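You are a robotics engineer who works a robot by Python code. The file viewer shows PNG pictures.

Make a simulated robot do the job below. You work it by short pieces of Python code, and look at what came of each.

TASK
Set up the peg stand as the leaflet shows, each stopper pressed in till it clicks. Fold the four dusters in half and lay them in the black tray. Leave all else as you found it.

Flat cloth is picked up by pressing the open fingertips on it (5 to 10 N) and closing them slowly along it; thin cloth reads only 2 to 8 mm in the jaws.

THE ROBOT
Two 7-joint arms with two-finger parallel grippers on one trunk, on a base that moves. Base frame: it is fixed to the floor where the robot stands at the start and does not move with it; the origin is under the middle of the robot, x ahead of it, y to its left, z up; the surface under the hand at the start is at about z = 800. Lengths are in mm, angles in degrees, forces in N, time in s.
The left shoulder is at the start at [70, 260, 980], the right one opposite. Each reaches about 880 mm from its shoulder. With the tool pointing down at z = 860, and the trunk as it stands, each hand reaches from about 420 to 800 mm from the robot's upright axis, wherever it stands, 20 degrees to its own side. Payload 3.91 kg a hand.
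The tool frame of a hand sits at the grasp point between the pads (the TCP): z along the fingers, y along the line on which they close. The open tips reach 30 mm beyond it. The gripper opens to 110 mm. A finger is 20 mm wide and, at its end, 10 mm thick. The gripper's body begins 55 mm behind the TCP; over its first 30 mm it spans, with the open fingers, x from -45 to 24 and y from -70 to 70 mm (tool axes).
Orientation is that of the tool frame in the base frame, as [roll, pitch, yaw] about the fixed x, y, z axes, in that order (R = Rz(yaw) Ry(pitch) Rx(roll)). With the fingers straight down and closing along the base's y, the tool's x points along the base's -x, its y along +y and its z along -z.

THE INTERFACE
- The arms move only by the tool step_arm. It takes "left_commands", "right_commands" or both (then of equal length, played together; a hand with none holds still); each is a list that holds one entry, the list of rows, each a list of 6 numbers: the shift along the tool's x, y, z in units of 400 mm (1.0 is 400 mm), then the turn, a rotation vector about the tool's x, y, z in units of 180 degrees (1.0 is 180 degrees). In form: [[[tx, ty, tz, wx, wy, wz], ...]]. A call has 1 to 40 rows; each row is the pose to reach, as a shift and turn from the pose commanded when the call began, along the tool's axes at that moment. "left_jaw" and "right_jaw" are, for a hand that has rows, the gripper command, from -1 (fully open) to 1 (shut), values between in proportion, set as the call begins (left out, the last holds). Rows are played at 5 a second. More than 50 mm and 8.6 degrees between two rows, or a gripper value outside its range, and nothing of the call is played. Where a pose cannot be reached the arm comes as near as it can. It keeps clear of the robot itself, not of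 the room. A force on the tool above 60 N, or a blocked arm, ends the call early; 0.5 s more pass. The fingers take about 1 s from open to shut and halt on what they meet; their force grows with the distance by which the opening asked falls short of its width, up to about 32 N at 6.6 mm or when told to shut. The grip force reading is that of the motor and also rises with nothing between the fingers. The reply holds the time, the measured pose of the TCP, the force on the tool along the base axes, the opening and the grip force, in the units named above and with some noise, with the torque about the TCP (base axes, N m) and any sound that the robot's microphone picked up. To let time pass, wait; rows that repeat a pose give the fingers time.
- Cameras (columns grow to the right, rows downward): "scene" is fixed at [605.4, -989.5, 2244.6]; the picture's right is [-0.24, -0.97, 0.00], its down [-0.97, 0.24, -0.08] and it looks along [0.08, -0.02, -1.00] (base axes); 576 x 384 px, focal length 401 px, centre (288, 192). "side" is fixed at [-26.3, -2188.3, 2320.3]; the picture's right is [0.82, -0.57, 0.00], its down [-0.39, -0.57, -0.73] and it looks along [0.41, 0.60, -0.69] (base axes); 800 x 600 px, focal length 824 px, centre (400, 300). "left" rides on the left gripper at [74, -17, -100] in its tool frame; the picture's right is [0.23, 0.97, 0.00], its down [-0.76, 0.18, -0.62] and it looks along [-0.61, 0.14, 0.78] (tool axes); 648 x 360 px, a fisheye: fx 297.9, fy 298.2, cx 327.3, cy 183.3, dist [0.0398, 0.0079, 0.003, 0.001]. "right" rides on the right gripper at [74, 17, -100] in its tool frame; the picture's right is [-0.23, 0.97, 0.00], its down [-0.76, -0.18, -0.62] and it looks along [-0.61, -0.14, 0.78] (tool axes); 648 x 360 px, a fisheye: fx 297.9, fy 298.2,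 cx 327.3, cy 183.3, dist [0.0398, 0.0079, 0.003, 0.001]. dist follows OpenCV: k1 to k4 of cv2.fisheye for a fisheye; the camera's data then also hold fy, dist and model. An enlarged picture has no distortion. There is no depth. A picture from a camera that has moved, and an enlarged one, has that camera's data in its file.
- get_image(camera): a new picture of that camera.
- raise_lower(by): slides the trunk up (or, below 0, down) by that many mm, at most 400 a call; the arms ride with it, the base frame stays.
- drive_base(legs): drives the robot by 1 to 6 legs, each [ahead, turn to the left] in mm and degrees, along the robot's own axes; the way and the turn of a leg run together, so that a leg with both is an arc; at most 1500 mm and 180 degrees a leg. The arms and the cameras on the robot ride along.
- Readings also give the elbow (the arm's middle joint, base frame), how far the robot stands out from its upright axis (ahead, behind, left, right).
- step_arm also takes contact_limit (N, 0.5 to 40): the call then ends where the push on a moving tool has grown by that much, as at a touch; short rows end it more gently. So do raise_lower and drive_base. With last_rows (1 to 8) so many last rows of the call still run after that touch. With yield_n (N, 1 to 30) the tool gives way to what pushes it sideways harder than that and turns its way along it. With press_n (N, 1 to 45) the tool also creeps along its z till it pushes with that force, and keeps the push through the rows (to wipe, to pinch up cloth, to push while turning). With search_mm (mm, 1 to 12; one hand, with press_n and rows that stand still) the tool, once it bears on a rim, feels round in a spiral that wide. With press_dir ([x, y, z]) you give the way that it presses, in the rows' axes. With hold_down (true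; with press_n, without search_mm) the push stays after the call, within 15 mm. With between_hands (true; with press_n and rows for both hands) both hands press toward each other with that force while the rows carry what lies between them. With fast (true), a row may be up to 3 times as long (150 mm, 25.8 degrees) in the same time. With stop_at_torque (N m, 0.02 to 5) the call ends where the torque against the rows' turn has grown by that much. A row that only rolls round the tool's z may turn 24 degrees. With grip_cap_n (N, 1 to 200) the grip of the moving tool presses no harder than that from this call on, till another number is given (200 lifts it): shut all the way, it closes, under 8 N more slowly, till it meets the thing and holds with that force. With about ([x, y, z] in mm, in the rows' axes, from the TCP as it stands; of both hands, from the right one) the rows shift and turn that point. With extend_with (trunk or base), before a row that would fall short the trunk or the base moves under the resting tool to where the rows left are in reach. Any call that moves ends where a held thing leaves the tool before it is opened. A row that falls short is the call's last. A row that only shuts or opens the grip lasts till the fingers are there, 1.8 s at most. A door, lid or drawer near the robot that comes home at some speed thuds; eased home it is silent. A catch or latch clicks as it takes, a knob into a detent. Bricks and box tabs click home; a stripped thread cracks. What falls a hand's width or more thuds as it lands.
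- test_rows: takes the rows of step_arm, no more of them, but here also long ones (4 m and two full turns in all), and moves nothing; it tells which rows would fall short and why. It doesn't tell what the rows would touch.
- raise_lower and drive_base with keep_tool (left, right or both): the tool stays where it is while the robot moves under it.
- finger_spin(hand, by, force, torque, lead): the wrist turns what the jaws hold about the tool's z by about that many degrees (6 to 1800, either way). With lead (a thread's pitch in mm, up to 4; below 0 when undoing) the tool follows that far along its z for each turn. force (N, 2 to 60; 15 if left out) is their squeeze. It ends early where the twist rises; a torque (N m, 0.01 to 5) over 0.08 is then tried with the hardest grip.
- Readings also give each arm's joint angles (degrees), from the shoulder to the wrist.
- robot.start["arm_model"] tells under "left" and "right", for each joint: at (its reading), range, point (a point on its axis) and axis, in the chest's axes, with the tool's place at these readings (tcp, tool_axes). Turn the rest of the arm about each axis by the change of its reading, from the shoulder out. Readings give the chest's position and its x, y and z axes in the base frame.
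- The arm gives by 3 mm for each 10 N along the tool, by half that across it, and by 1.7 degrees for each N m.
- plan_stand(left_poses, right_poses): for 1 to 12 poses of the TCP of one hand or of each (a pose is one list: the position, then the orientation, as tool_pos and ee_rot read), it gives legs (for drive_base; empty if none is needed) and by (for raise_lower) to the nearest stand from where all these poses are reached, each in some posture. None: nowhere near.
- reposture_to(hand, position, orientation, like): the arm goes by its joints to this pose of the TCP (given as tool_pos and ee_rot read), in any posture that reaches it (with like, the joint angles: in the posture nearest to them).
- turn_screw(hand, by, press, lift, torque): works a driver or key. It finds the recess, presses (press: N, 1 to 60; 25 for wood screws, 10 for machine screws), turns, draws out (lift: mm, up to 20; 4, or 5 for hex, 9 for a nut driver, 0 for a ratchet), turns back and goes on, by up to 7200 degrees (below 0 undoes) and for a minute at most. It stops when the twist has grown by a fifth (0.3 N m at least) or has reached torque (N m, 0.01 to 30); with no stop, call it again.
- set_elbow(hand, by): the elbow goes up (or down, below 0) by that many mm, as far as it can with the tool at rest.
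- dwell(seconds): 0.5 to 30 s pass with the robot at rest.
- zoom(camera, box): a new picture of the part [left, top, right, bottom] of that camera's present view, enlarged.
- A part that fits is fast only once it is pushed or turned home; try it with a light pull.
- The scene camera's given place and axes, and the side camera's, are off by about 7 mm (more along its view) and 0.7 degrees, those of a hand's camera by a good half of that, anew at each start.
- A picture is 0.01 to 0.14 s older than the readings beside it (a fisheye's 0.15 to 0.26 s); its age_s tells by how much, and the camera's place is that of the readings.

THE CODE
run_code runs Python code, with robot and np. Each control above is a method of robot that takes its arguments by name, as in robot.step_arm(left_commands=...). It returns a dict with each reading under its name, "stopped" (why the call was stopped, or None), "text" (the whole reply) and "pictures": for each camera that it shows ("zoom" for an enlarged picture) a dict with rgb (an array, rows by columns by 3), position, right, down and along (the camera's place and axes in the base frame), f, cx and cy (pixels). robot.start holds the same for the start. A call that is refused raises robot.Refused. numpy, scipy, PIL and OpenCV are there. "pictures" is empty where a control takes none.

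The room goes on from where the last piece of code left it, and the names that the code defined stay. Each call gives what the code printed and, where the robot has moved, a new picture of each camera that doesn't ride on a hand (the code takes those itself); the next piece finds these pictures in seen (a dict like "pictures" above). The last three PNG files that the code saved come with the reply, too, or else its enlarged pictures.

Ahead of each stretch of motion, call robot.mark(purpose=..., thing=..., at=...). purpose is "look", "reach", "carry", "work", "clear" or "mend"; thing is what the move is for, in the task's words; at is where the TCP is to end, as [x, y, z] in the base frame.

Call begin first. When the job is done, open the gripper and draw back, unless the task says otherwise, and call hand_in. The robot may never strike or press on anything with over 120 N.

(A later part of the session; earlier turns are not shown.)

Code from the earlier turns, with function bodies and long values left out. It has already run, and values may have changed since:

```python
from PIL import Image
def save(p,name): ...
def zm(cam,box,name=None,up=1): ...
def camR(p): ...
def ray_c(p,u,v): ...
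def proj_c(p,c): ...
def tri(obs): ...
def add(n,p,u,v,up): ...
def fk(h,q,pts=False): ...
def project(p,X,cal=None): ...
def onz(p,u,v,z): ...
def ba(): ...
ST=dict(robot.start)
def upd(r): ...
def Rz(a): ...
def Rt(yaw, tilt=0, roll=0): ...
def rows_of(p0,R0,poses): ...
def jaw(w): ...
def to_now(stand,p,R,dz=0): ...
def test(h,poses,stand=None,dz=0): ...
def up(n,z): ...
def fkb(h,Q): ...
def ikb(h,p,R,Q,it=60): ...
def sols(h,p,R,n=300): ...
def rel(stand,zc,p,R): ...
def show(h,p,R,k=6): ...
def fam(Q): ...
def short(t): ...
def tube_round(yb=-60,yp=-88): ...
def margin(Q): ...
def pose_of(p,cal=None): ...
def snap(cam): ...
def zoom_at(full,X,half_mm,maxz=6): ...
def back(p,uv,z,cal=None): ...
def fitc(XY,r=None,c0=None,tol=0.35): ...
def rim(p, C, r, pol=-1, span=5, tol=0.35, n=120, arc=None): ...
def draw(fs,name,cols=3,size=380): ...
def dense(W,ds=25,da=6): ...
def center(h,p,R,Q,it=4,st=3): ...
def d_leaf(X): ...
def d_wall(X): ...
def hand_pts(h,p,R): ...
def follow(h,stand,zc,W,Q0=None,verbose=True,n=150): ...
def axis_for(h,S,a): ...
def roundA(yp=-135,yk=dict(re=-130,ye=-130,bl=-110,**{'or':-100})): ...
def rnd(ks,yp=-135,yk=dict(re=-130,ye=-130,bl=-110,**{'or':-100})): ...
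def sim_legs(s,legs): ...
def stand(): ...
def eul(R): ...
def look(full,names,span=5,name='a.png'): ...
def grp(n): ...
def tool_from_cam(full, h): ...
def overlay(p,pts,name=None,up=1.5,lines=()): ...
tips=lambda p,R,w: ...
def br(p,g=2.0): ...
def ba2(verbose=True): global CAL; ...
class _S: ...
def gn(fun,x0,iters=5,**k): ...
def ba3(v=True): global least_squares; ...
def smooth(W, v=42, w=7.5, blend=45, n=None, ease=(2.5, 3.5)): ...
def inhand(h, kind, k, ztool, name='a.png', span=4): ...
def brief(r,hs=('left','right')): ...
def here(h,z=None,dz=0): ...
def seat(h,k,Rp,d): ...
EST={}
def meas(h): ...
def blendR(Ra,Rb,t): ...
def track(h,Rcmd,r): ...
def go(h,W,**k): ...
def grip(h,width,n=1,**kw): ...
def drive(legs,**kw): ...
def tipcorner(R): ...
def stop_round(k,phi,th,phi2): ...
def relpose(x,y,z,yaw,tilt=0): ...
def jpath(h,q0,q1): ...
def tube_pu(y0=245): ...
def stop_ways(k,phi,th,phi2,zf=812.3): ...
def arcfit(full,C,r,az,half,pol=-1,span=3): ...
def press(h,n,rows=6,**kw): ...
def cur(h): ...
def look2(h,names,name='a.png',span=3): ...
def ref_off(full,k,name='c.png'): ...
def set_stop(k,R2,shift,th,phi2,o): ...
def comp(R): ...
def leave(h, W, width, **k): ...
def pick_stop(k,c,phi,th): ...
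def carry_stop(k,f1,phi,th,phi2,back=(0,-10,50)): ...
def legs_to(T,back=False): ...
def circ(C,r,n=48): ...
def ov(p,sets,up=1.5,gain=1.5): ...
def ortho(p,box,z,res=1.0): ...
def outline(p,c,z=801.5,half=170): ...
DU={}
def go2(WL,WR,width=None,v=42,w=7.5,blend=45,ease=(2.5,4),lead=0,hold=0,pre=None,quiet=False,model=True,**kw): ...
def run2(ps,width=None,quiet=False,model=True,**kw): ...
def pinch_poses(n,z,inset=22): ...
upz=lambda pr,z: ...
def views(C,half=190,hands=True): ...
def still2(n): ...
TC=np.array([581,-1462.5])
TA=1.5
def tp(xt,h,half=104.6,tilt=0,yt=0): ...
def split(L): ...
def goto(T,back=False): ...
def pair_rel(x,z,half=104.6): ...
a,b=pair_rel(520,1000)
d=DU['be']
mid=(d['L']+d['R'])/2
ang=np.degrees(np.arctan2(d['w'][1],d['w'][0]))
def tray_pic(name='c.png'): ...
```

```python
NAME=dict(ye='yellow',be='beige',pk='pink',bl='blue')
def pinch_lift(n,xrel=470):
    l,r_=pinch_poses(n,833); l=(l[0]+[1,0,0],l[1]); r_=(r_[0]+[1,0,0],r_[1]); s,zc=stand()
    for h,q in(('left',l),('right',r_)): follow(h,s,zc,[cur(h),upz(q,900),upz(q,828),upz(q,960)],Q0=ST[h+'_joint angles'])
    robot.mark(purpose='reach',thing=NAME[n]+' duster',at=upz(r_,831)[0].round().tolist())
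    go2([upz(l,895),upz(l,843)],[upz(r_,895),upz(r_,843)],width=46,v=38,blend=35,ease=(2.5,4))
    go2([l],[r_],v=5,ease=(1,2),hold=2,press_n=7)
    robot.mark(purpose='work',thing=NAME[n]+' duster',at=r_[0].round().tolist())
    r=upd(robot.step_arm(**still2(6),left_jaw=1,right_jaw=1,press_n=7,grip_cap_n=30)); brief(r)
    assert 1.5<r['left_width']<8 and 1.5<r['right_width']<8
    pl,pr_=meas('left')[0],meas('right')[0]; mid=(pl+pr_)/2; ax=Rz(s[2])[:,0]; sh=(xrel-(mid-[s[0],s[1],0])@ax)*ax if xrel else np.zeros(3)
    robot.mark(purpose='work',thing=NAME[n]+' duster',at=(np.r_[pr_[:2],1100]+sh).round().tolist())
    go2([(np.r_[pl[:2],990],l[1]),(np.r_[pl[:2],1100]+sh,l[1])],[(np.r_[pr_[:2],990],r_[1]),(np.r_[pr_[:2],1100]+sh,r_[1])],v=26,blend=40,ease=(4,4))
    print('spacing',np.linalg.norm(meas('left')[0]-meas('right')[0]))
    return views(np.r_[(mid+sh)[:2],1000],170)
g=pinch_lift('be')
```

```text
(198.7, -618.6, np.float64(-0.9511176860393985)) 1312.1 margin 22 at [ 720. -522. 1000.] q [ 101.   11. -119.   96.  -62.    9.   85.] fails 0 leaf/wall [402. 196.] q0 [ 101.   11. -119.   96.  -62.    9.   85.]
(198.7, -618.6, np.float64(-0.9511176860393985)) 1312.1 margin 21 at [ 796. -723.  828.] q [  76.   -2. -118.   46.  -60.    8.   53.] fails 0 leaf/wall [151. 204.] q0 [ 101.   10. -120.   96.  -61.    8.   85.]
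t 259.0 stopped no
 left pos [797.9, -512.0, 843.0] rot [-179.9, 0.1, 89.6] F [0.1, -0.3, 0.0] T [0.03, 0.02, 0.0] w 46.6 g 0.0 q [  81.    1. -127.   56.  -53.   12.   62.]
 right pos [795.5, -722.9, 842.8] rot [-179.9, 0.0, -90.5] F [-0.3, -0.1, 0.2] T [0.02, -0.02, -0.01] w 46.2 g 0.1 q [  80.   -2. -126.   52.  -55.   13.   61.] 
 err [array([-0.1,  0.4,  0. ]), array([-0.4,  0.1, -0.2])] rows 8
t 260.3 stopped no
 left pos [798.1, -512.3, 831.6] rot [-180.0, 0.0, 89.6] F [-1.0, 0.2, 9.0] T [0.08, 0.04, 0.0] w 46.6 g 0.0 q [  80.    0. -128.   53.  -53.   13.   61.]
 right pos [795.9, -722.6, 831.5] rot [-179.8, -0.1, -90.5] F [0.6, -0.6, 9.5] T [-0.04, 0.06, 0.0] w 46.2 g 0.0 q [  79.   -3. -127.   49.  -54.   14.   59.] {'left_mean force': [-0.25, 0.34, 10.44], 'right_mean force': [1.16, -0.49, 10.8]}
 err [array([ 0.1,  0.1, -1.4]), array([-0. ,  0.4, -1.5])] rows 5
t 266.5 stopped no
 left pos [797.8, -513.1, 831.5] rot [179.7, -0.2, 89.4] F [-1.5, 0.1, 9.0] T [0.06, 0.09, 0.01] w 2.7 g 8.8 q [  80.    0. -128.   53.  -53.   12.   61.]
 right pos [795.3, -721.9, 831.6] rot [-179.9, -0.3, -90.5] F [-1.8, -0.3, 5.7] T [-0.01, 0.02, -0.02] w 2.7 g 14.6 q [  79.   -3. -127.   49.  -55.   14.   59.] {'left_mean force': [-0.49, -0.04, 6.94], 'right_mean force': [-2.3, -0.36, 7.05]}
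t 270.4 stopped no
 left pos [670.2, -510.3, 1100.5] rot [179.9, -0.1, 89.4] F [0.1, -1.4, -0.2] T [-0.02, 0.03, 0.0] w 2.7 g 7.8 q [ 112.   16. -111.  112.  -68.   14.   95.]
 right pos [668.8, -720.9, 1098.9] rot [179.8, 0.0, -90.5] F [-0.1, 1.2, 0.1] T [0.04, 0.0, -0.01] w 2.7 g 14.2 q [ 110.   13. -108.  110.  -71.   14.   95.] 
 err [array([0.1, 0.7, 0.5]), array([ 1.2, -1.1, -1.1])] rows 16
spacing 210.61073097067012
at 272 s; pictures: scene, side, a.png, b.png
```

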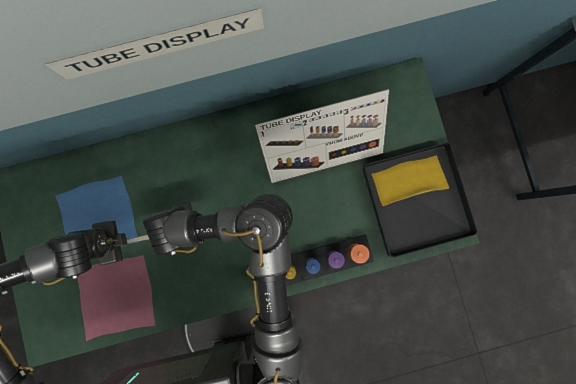

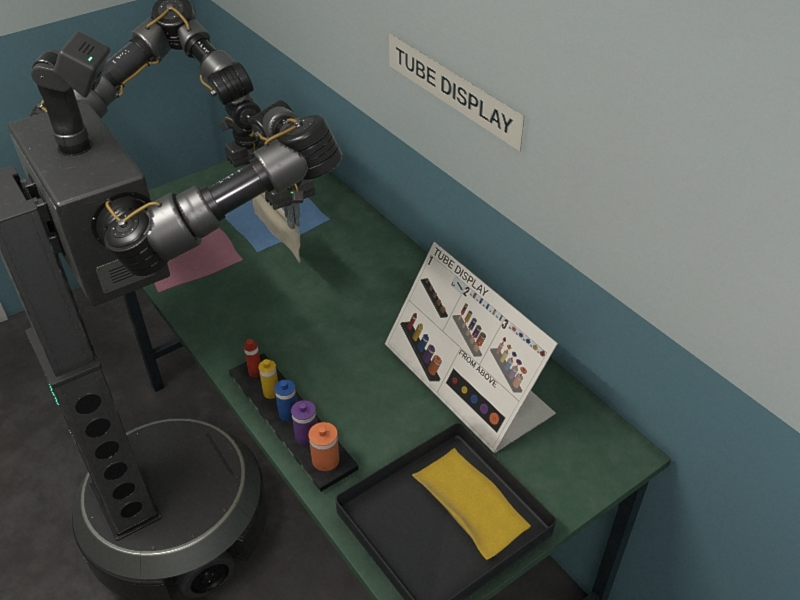

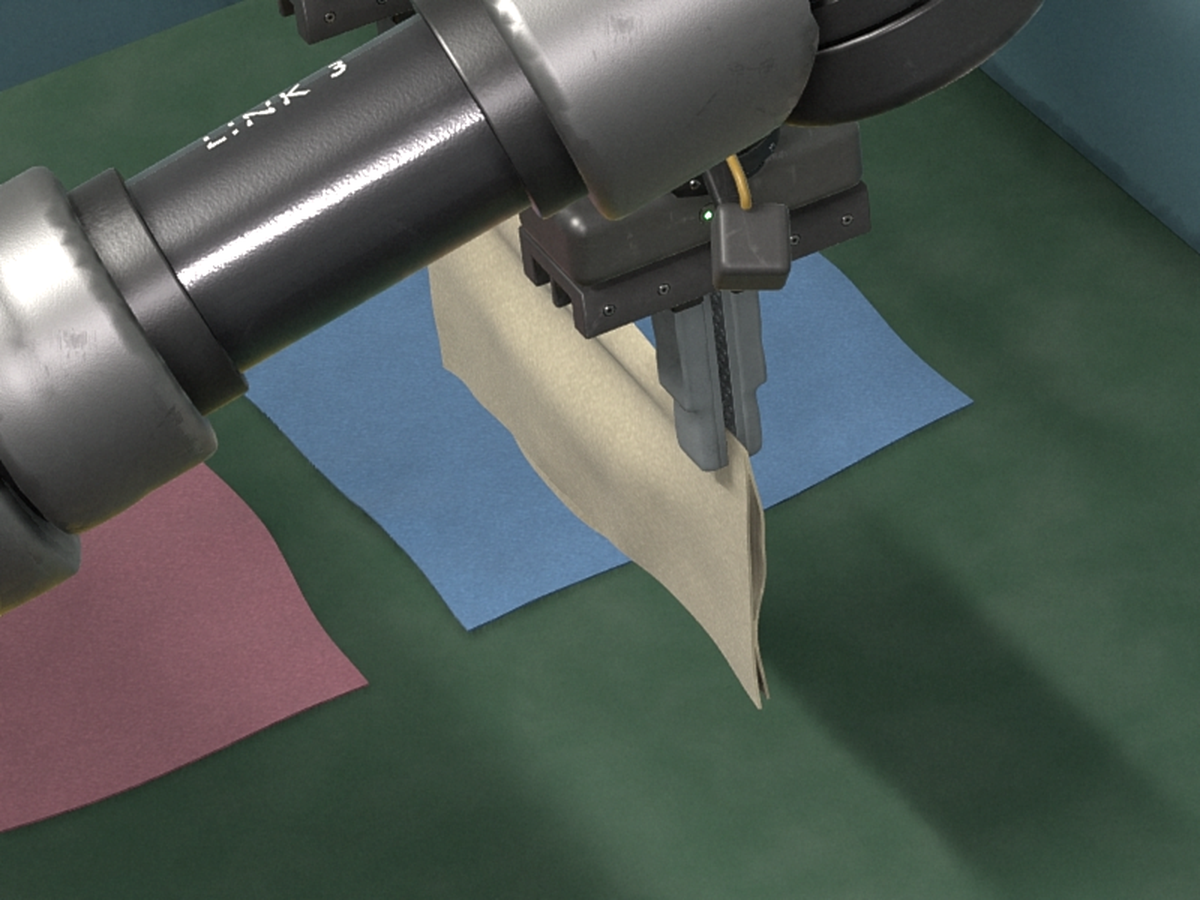

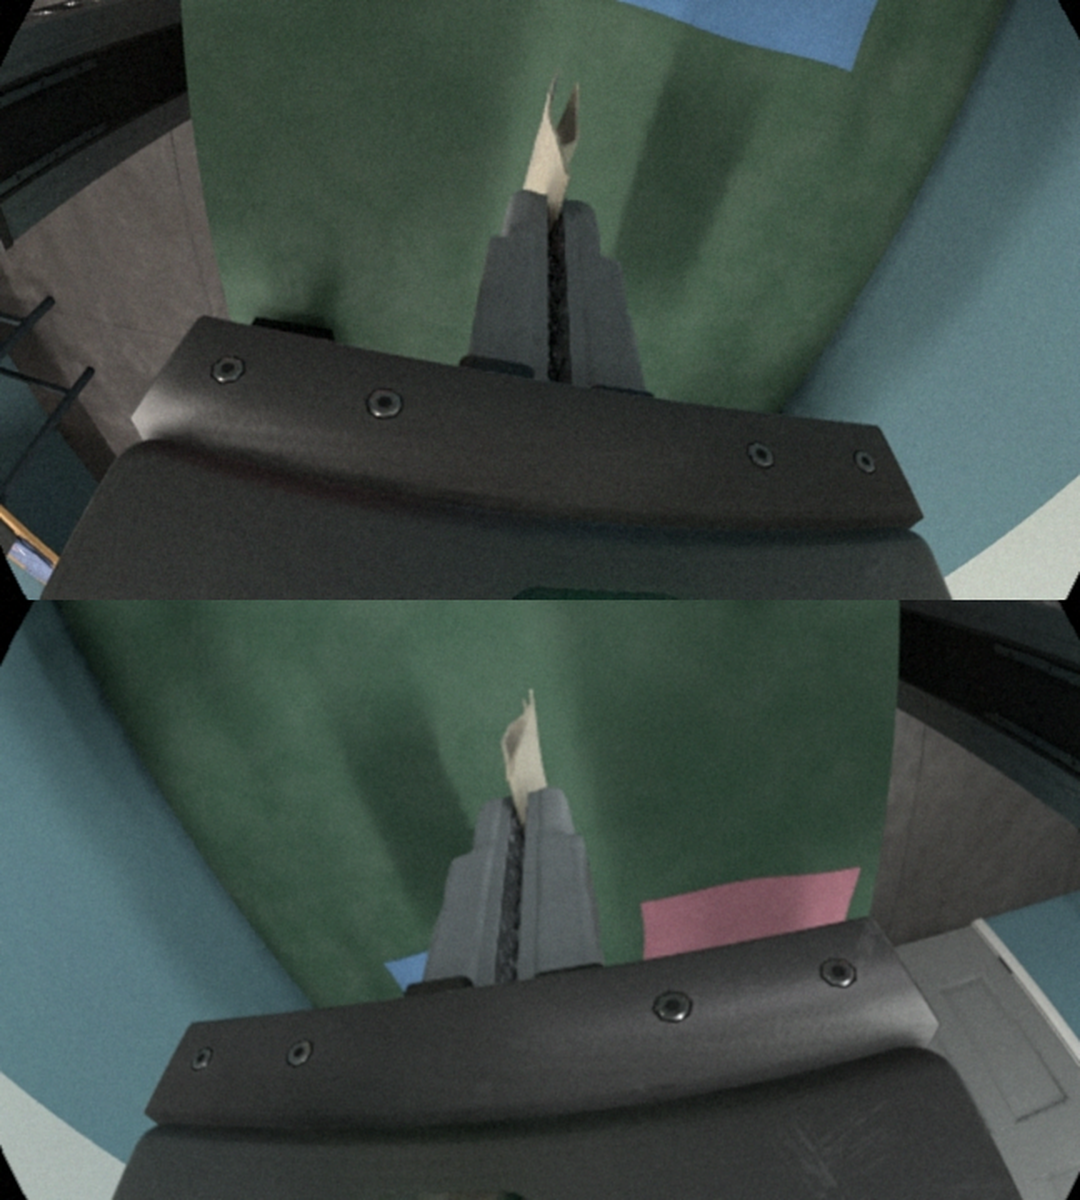

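```python
def tray_stand(x0): return (x0,-1462.5-(581-x0)*np.tan(np.radians(TA)),TA)
robot.mark(purpose='carry',thing='beige duster',at=[478,-1570,839])
goto(tray_stand(55))
half=np.linalg.norm(meas('left')[0]-meas('right')[0])/2; print(half); half=105.0
def lay(x_touch,x_end,h0,half):
    P_=[tp(x_touch,190+h0,half),tp(x_touch+1,122+h0,half),tp(x_touch-5,103+h0,half),tp(x_touch-40,78+h0,half),tp(x_end+30,28+h0,half),tp(x_end,6+h0,half)]
    s,zc=stand()
    for h,W in zip(('left','right'),split(P_)): follow(h,s,zc,[cur(h)]+W,Q0=ST[h+'_joint angles'])
    go2(*split(P_[:2]),v=28,blend=45,ease=(4,5),quiet=True)
    Image.fromarray(np.vstack([br(snap('left'),1.3),br(snap('right'),1.3)])).resize((1080,1200),Image.LANCZOS).save('c.png')
    go2(*split(P_[2:]),v=13,blend=20,ease=(2,3))
    return views(np.r_[TC[0]+x_end+60,TC[1],830],200)
g=lay(7,-108,0,half)
```

```text
leg [[0.0, -98.6]] -> [197.7, -614.1, -97.4] None  2.7 2.7
 leg [[869.6, -3.8]] -> [58.4, -1463.7, -101.4] None  2.7 2.7
 leg [[0.0, 102.9]] -> [56.9, -1467.1, 2.0] None  2.7 2.7
105.13135830949774
(57.8, -1465.9, np.float64(1.9771060183339346)) 1312.1 margin 19 at [  522. -1334.  1100.] q [ 114.   15. -115.  113.  -65.   15.   96.] fails 0 leaf/wall [202. 434.] q0 [ 114.   15. -115.  113.  -65.   15.   96.]
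(57.8, -1465.9, np.float64(1.9771060183339346)) 1312.1 margin 17 at [  533. -1544.  1100.] q [ 112.   13. -112.  110.  -67.   15.   96.] fails 0 leaf/wall [238. 435.] q0 [ 112.   13. -112.  110.  -67.   15.   96.]
t 293.5 stopped no
 left pos [470.3, -1360.0, 839.1] rot [180.0, 0.1, 91.3] F [0.0, -1.3, 0.4] T [0.02, -0.04, -0.02] w 2.7 g 8.0 q [  81.    7. -125.  100.  -56.  -14.   90.]
 right pos [475.4, -1570.4, 839.2] rot [-179.8, -0.1, -88.6] F [-0.1, 0.8, 1.0] T [0.04, -0.05, -0.02] w 2.7 g 14.1 q [  80.   12. -123.  103.  -57.  -17.   89.] 
 err [array([0. , 0.4, 0.1]), array([-0.4, -0.1,  0.2])] rows 15
at 293 s; pictures: scene, side, c.png, a.png, b.png
```

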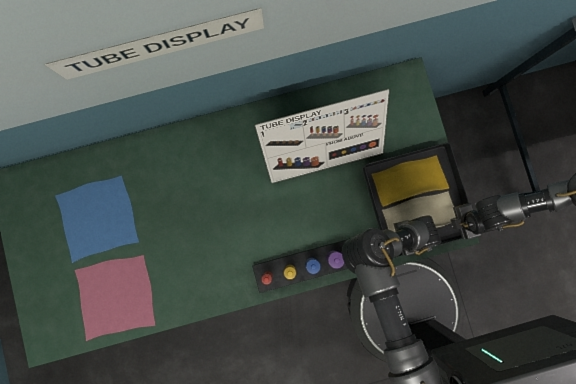

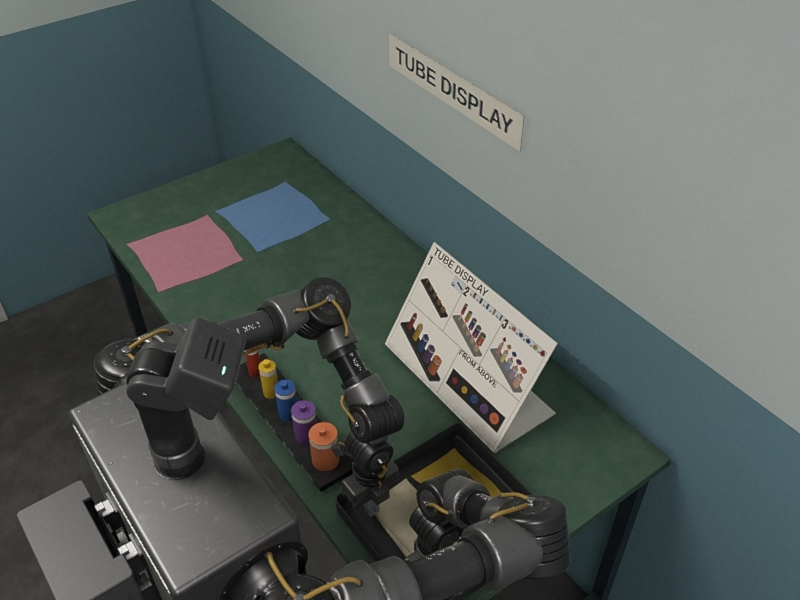

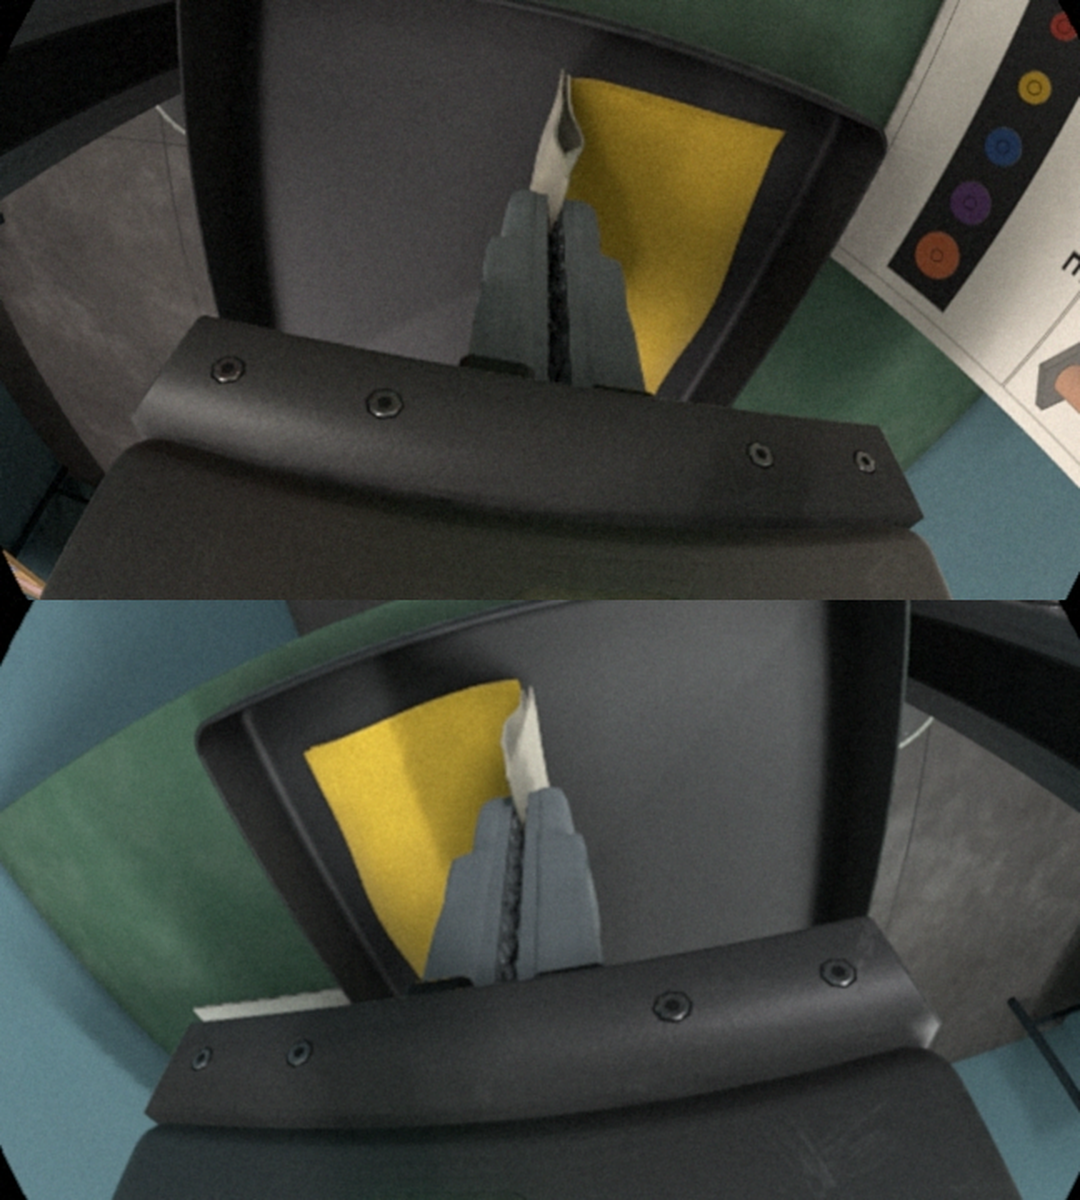

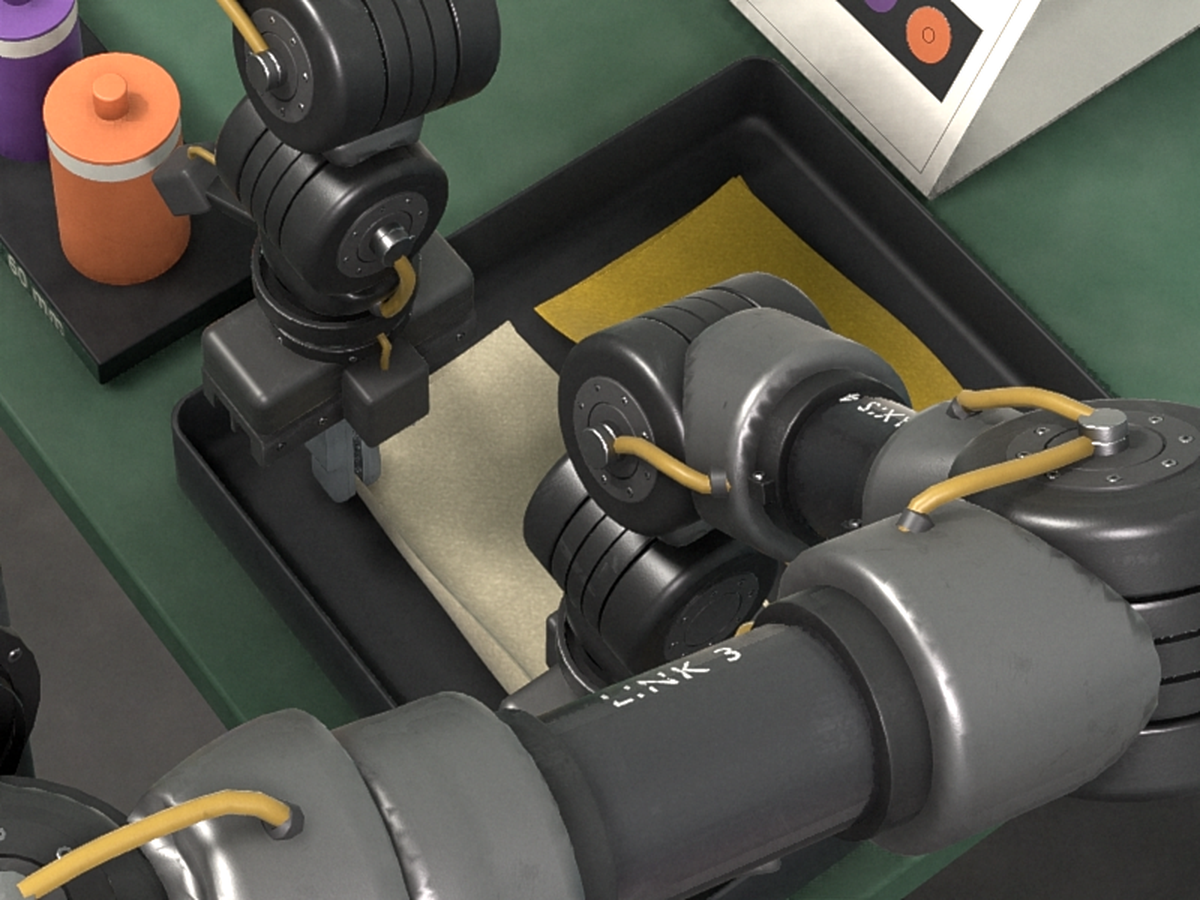

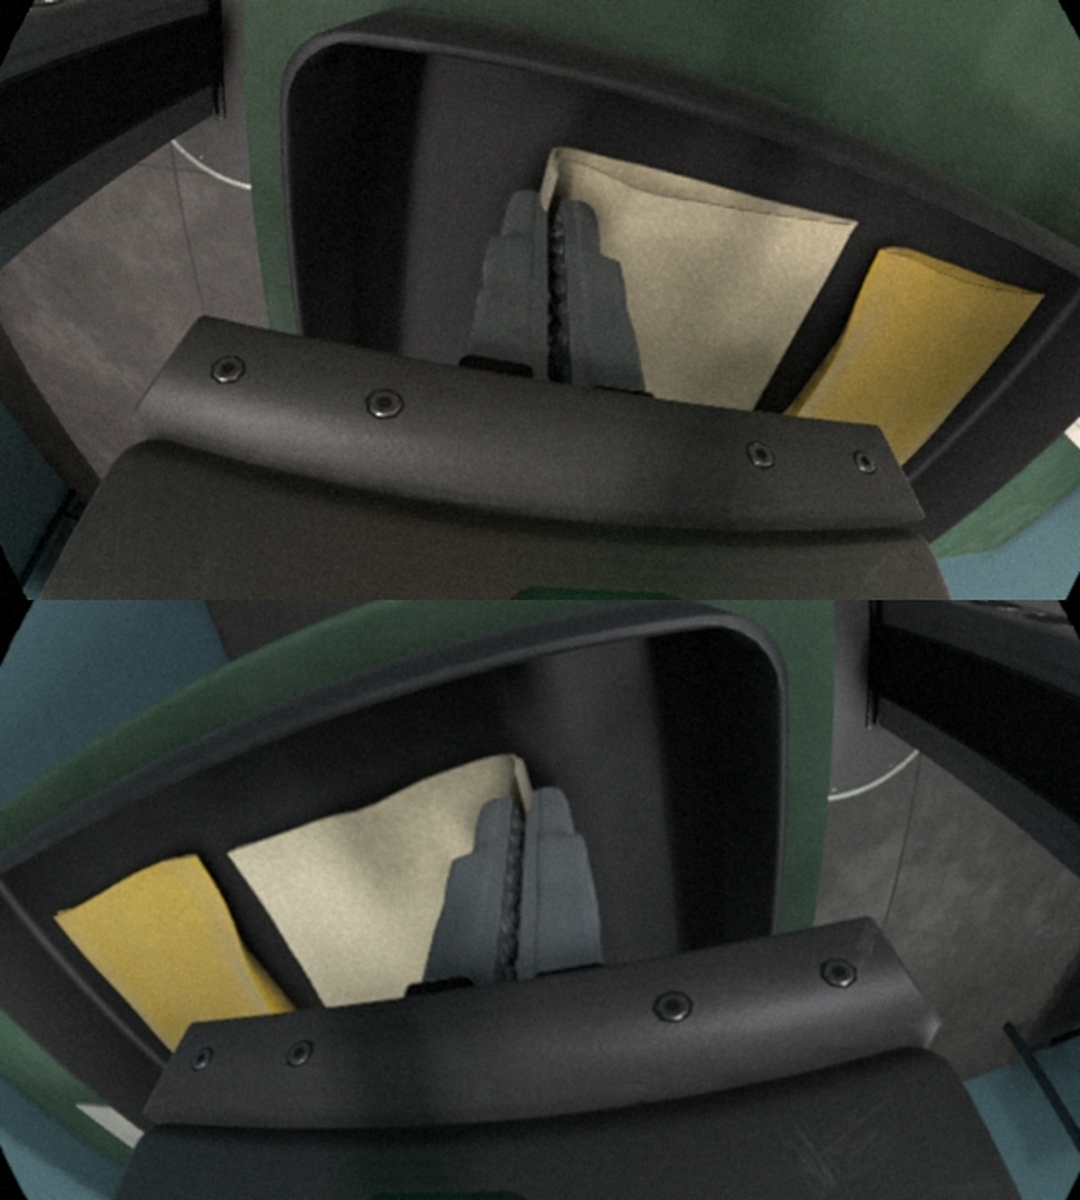

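```python
def release(n,x_end,h0,half,width,sweep,xrel):
    a,b=pair_rel(xrel,1000)
    robot.mark(purpose='clear',thing=NAME[n]+' duster',at=b[0].round().tolist())
    ps={}
    for i,(h,fin) in enumerate((('left',a),('right',b))):
        p0=cur(h); s1=tp(x_end-sweep*0.45,6.5+h0,half)[i]; s2=tp(x_end-sweep*0.9,8+h0,half)[i]; s3=tp(x_end-sweep,18+h0,half)[i]
        ps[h]=[p0,p0,s1,s2,s3]+smooth([s3,tp(x_end-sweep,95,half)[i],fin],v=35,blend=35,n=8,ease=(1.8,3))
    return run2(ps,width)
release('be',-108,0,half,15,22,450)
d=DU['pk']; mid=(d['L']+d['R'])/2; ang=np.degrees(np.arctan2(d['w'][1],d['w'][0]))
T=(*(mid-450*d['w']),ang); print(T,'leg',np.hypot(T[0]-360,T[1]+58))
robot.mark(purpose='reach',thing='pink duster',at=[497,-441,831])
goto(T,back=True); tray_pic()
```

```text
t 296.9 stopped no
 left pos [504.0, -1345.8, 1000.5] rot [179.9, 0.1, 91.8] F [-0.2, -0.2, -0.1] T [0.01, -0.01, 0.0] w 14.6 g 0.1 q [ 101.   13. -116.  112.  -64.    1.   97.]
 right pos [511.5, -1555.0, 1000.5] rot [179.8, 0.0, -88.1] F [-0.3, 0.0, 0.1] T [0.0, -0.02, -0.02] w 14.6 g 0.1 q [  99.   13. -114.  111.  -66.    1.   96.] 
 err [array([0.2, 0.1, 0.5]), array([ 0.6, -0.1,  0.5])] rows 13
(np.float64(49.27965755004135), np.float64(-324.34247840191836), np.float64(-1.5028744771122962)) leg 409.2498589046744
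 leg [[0.0, -91.5]] -> [54.8, -1465.3, -90.6] None  14.6 14.6
 leg [[-1141.5, 2.2]] -> [45.8, -329.6, -88.0] None  14.6 14.6
 leg [[0.0, 86.5]] -> [46.4, -328.2, -2.6] None  14.6 14.6
at 312 s; pictures: scene, side, c.png, a.png
```

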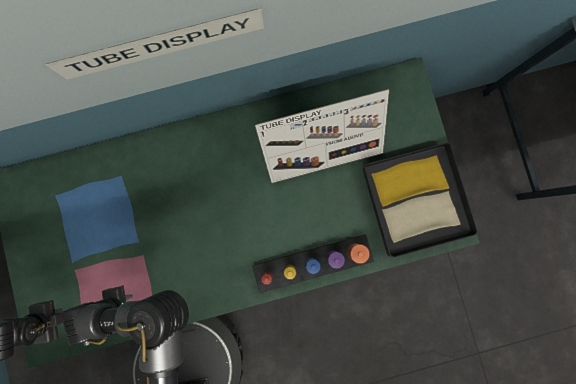

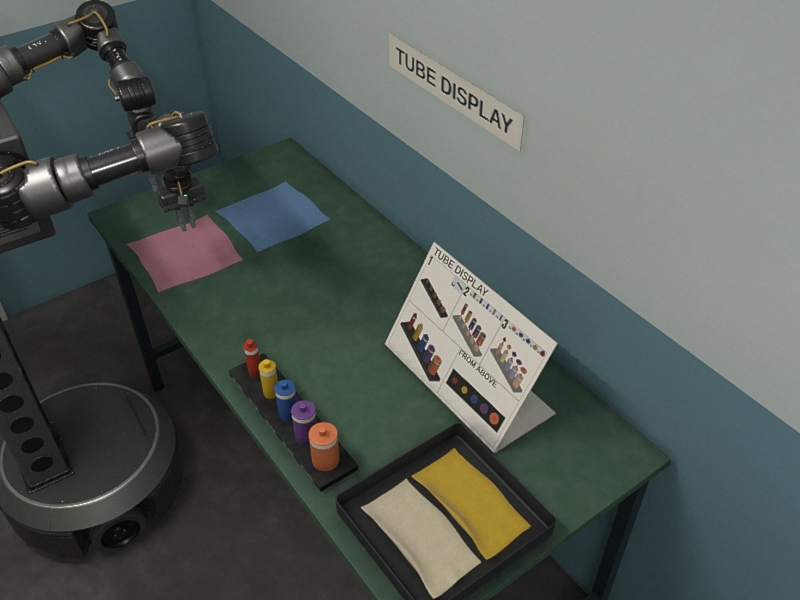

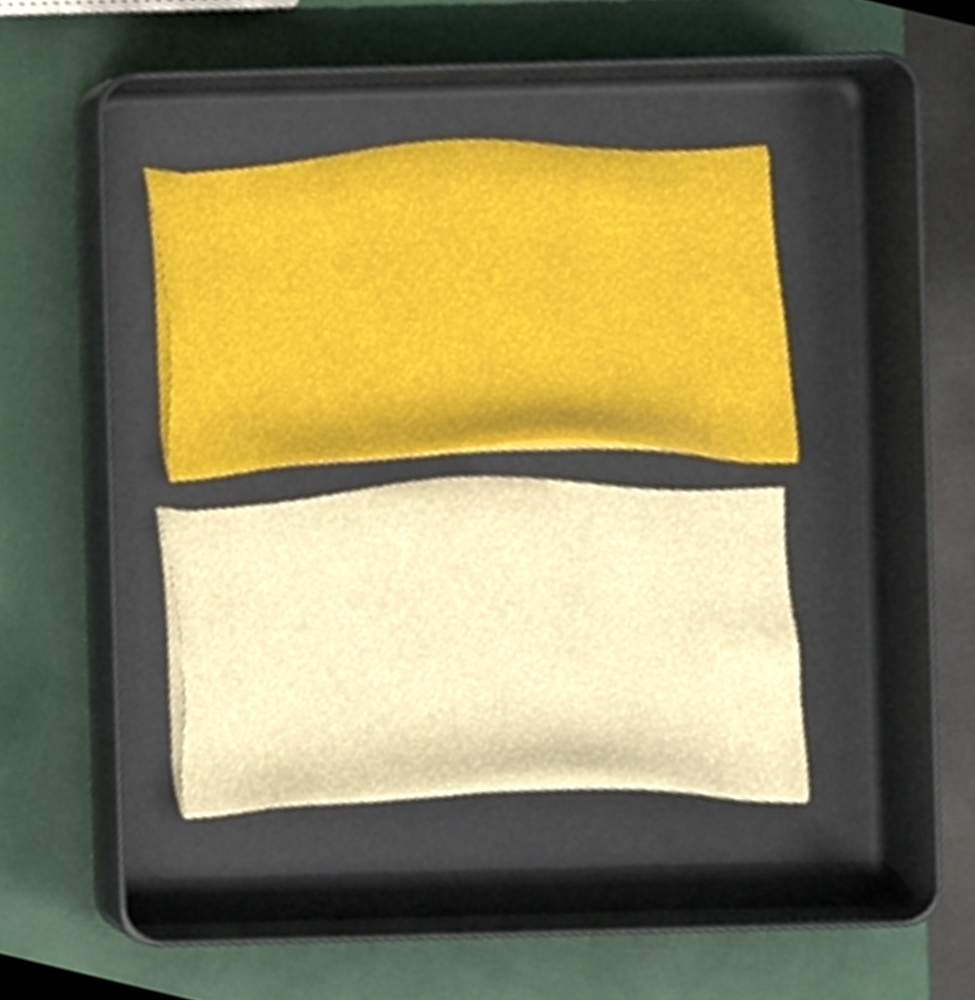

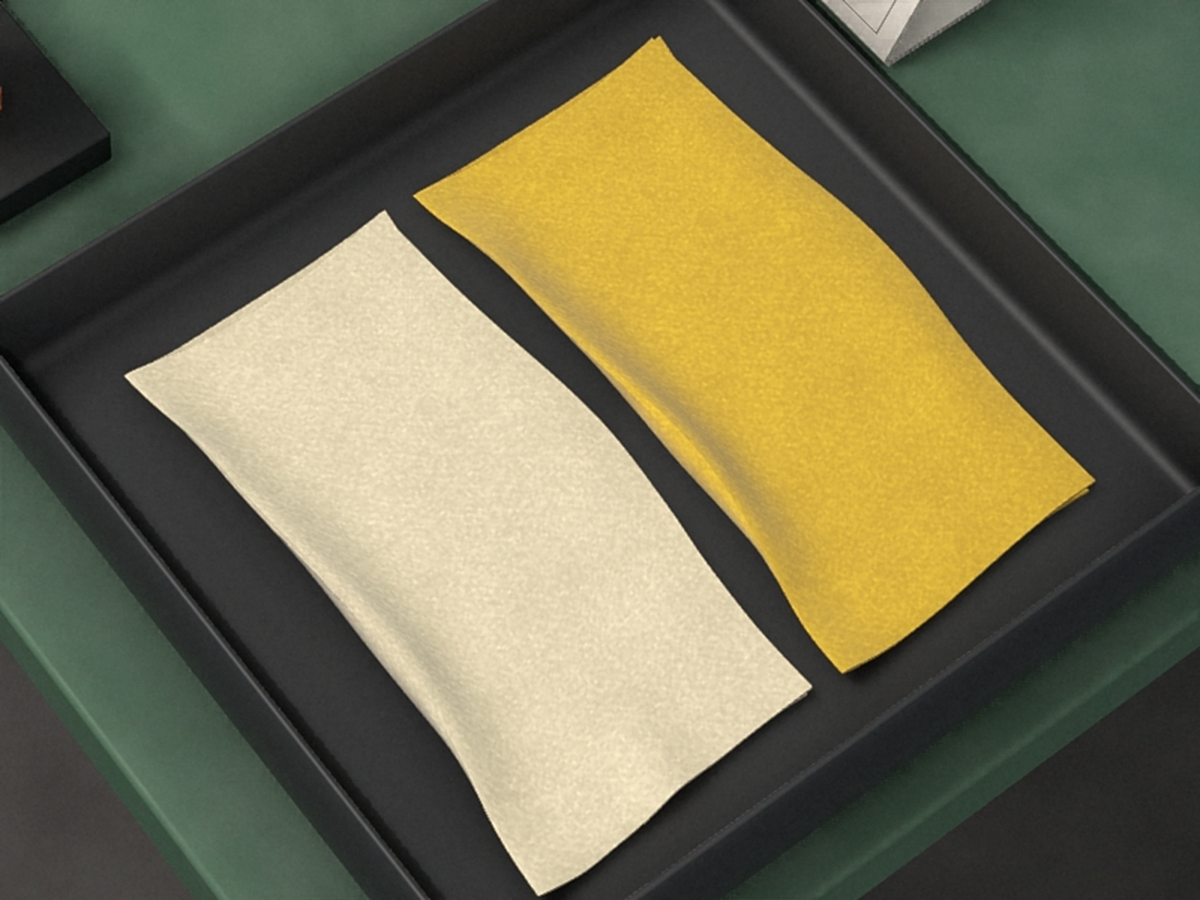

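```python
g=pinch_lift('pk',xrel=None)
```

```text
(45.3, -328.6, np.float64(-2.4930370373639006)) 1313.1 margin 24 at [ 499. -243.  999.] q [ 103.   12. -120.  112.  -60.    2.   98.] fails 0 leaf/wall [723. 467.] q0 [ 103.   12. -120.  112.  -60.    2.   98.]
(45.3, -328.6, np.float64(-2.4930370373639006)) 1313.1 margin 21 at [ 491. -453. 1001.] q [ 102.   12. -118.  112.  -63.    2.   97.] fails 0 leaf/wall [488. 490.] q0 [ 102.   12. -118.  112.  -63.    2.   97.]
t 313.5 stopped no
 left pos [503.2, -231.4, 843.1] rot [-180.0, 0.0, 88.4] F [0.1, -0.2, 0.1] T [0.01, 0.02, 0.0] w 45.6 g 0.0 q [  83.   11. -125.   96.  -55.  -11.   85.]
 right pos [497.4, -440.9, 843.0] rot [180.0, -0.1, -91.5] F [0.1, 0.1, 0.7] T [-0.02, 0.02, 0.0] w 45.6 g 0.2 q [  82.    8. -122.   93.  -57.  -10.   83.] 
 err [array([ 0.3, -0.1,  0.1]), array([0. , 0.1, 0. ])] rows 7
t 314.7 stopped no
 left pos [503.2, -231.1, 831.6] rot [179.9, -0.1, 88.4] F [1.9, 0.0, 8.9] T [0.08, 0.03, 0.0] w 45.6 g 0.1 q [  81.   11. -125.   94.  -54.  -11.   83.]
 right pos [497.4, -440.9, 831.4] rot [180.0, -0.2, -91.5] F [-0.7, -0.9, 10.3] T [-0.05, 0.02, -0.01] w 45.6 g 0.1 q [  80.    7. -123.   90.  -56.  -10.   82.] {'left_mean force': [2.7, 0.18, 11.84], 'right_mean force': [0.05, -0.81, 11.99]}
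 err [array([ 0.3,  0.2, -1.4]), array([ 0. ,  0.1, -1.6])] rows 5
t 317.5 stopped no
 left pos [502.1, -231.6, 831.6] rot [179.9, 0.1, 88.4] F [-1.0, -0.5, 5.7] T [0.04, 0.03, 0.0] w 2.4 g 32.1 q [  81.   11. -125.   94.  -54.  -11.   83.]
 right pos [496.5, -440.7, 831.4] rot [-179.8, -0.1, -91.3] F [-2.5, -0.4, 9.2] T [-0.04, 0.05, -0.01] w 2.7 g 23.8 q [  80.    8. -123.   91.  -56.  -10.   82.] {'left_mean force': [-1.27, -0.53, 7.08], 'right_mean force': [-1.5, -0.22, 7.08]}
t 321.0 stopped no
 left pos [502.3, -231.7, 1099.3] rot [-180.0, 0.1, 88.4] F [0.0, -0.9, -0.2] T [0.0, 0.02, -0.01] w 2.4 g 32.0 q [ 111.   17. -109.  116.  -69.   12.   99.]
 right pos [497.2, -441.6, 1101.0] rot [179.9, 0.1, -91.4] F [-0.3, 0.4, 0.7] T [0.04, -0.03, -0.01] w 2.4 g 23.6 q [ 112.   13. -110.  113.  -68.   14.   98.] 
 err [array([ 0.2, -0.1, -0.7]), array([ 0.7, -0.9,  1. ])] rows 14
spacing 209.9688310202255
at 321 s; pictures: scene, side, a.png, b.png
```

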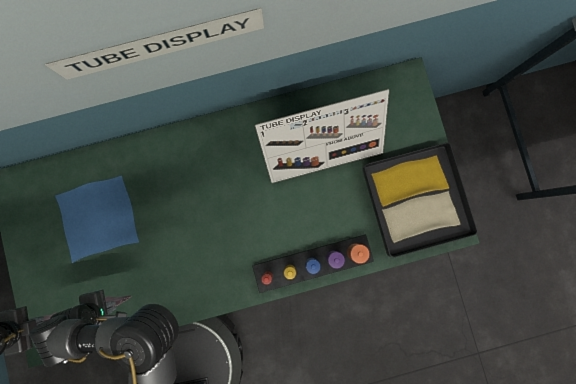

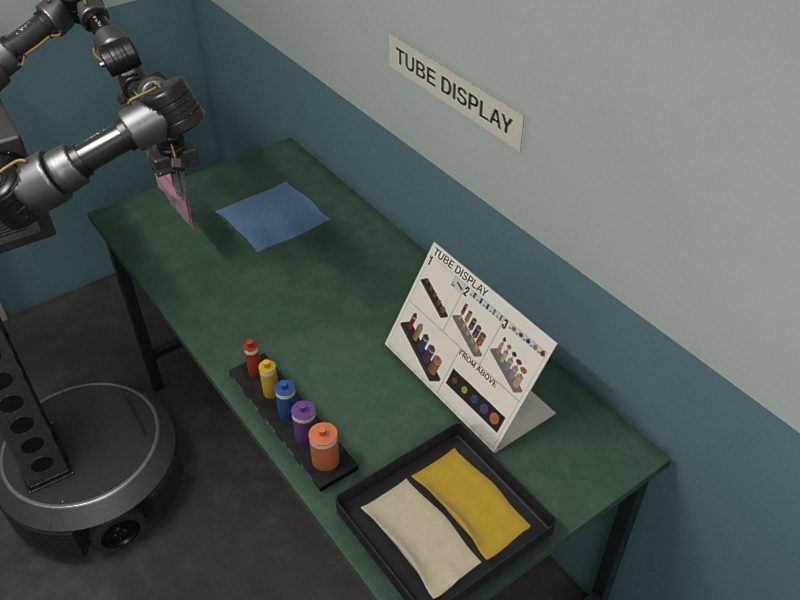

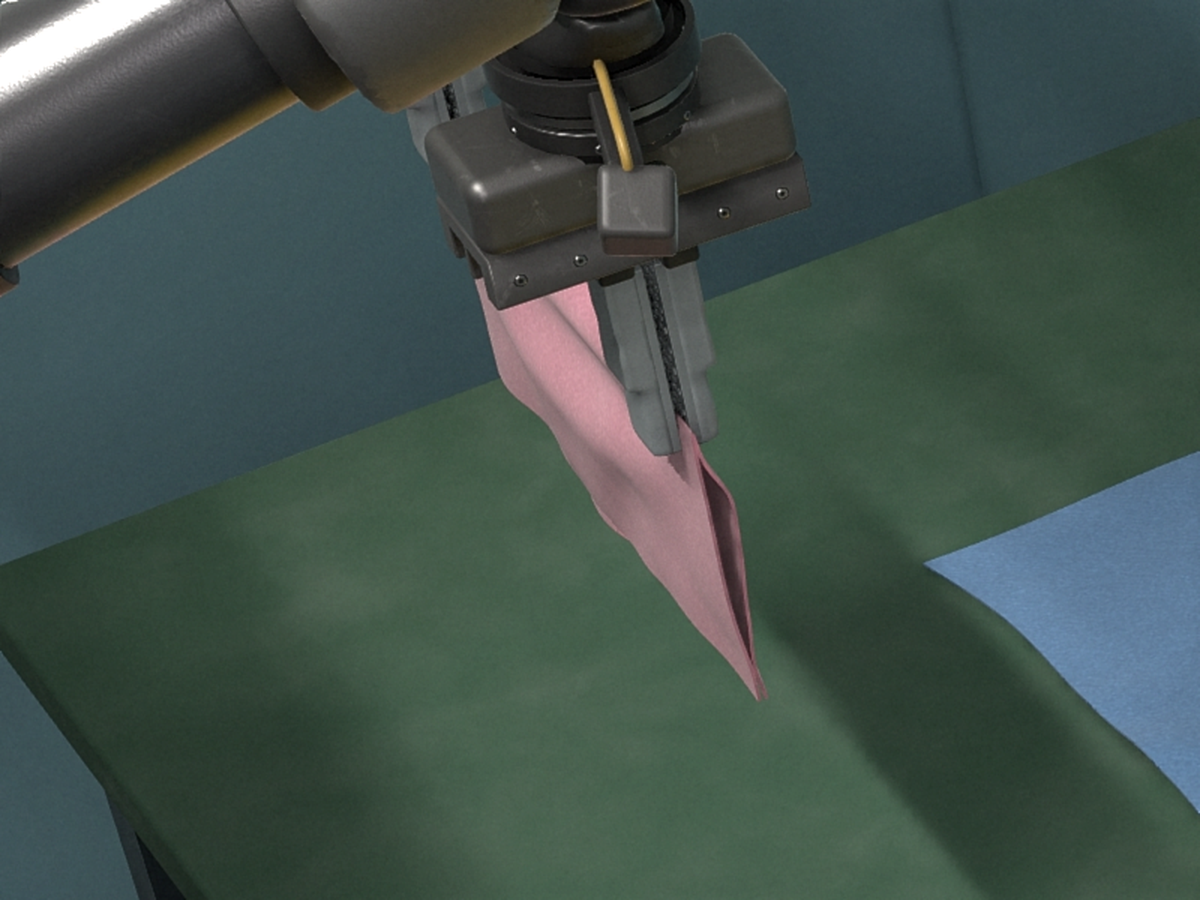

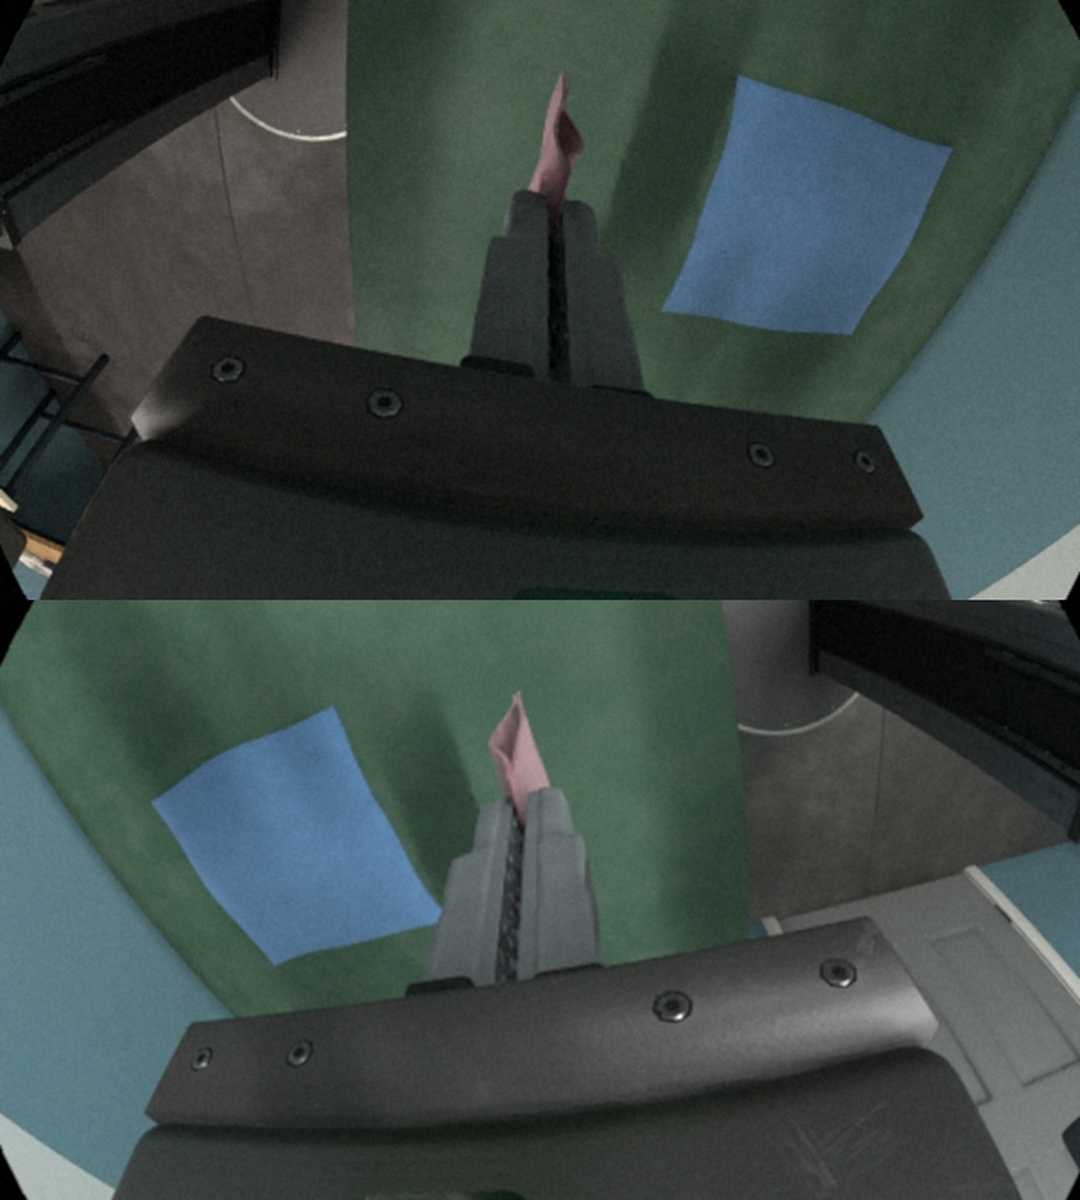

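```python
robot.mark(purpose='carry',thing='pink duster',at=[612,-1566,843])
goto(tray_stand(72))
half=np.linalg.norm(meas('left')[0]-meas('right')[0])/2; print(half); half=104.9
g=lay(139,28,4,half)
```

```text
leg [[0.0, -86.2]] -> [45.6, -328.4, -89.9] None  2.4 2.4
 leg [[1146.9, 2.4]] -> [55.8, -1483.1, -88.6] None  2.4 2.4
 leg [[0.0, 90.5]] -> [55.8, -1482.1, 0.7] None  2.4 2.4
104.76493926882223
(56.1, -1484.8, np.float64(0.933931884720009)) 1313.2 margin 18 at [  506. -1360.  1099.] q [ 113.   16. -113.  117.  -66.   13.  100.] fails 0 leaf/wall [ 90. 302.] q0 [ 113.   16. -113.  117.  -66.   13.  100.]
(56.1, -1484.8, np.float64(0.933931884720009)) 1313.2 margin 13 at [  724. -1564.   959.] q [  89.  -10. -132.   33.  -63.   33.   51.] fails 0 leaf/wall [155. 303.] q0 [ 114.   12. -113.  114.  -64.   15.   99.]
t 344.4 stopped no
 left pos [607.0, -1356.9, 843.4] rot [179.9, 0.0, 91.6] F [0.5, -1.0, 0.8] T [0.04, -0.03, -0.03] w 2.4 g 31.8 q [  82.    7. -122.   71.  -56.    2.   68.]
 right pos [611.5, -1566.6, 843.0] rot [179.9, 0.1, -88.6] F [-0.1, 0.5, 1.5] T [0.01, -0.07, -0.02] w 2.7 g 23.2 q [  80.    4. -119.   67.  -58.    2.   66.] 
 err [array([0.8, 0. , 0.4]), array([-0.2,  0. ,  0. ])] rows 15
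at 344 s; pictures: scene, side, c.png, a.png, b.png
```

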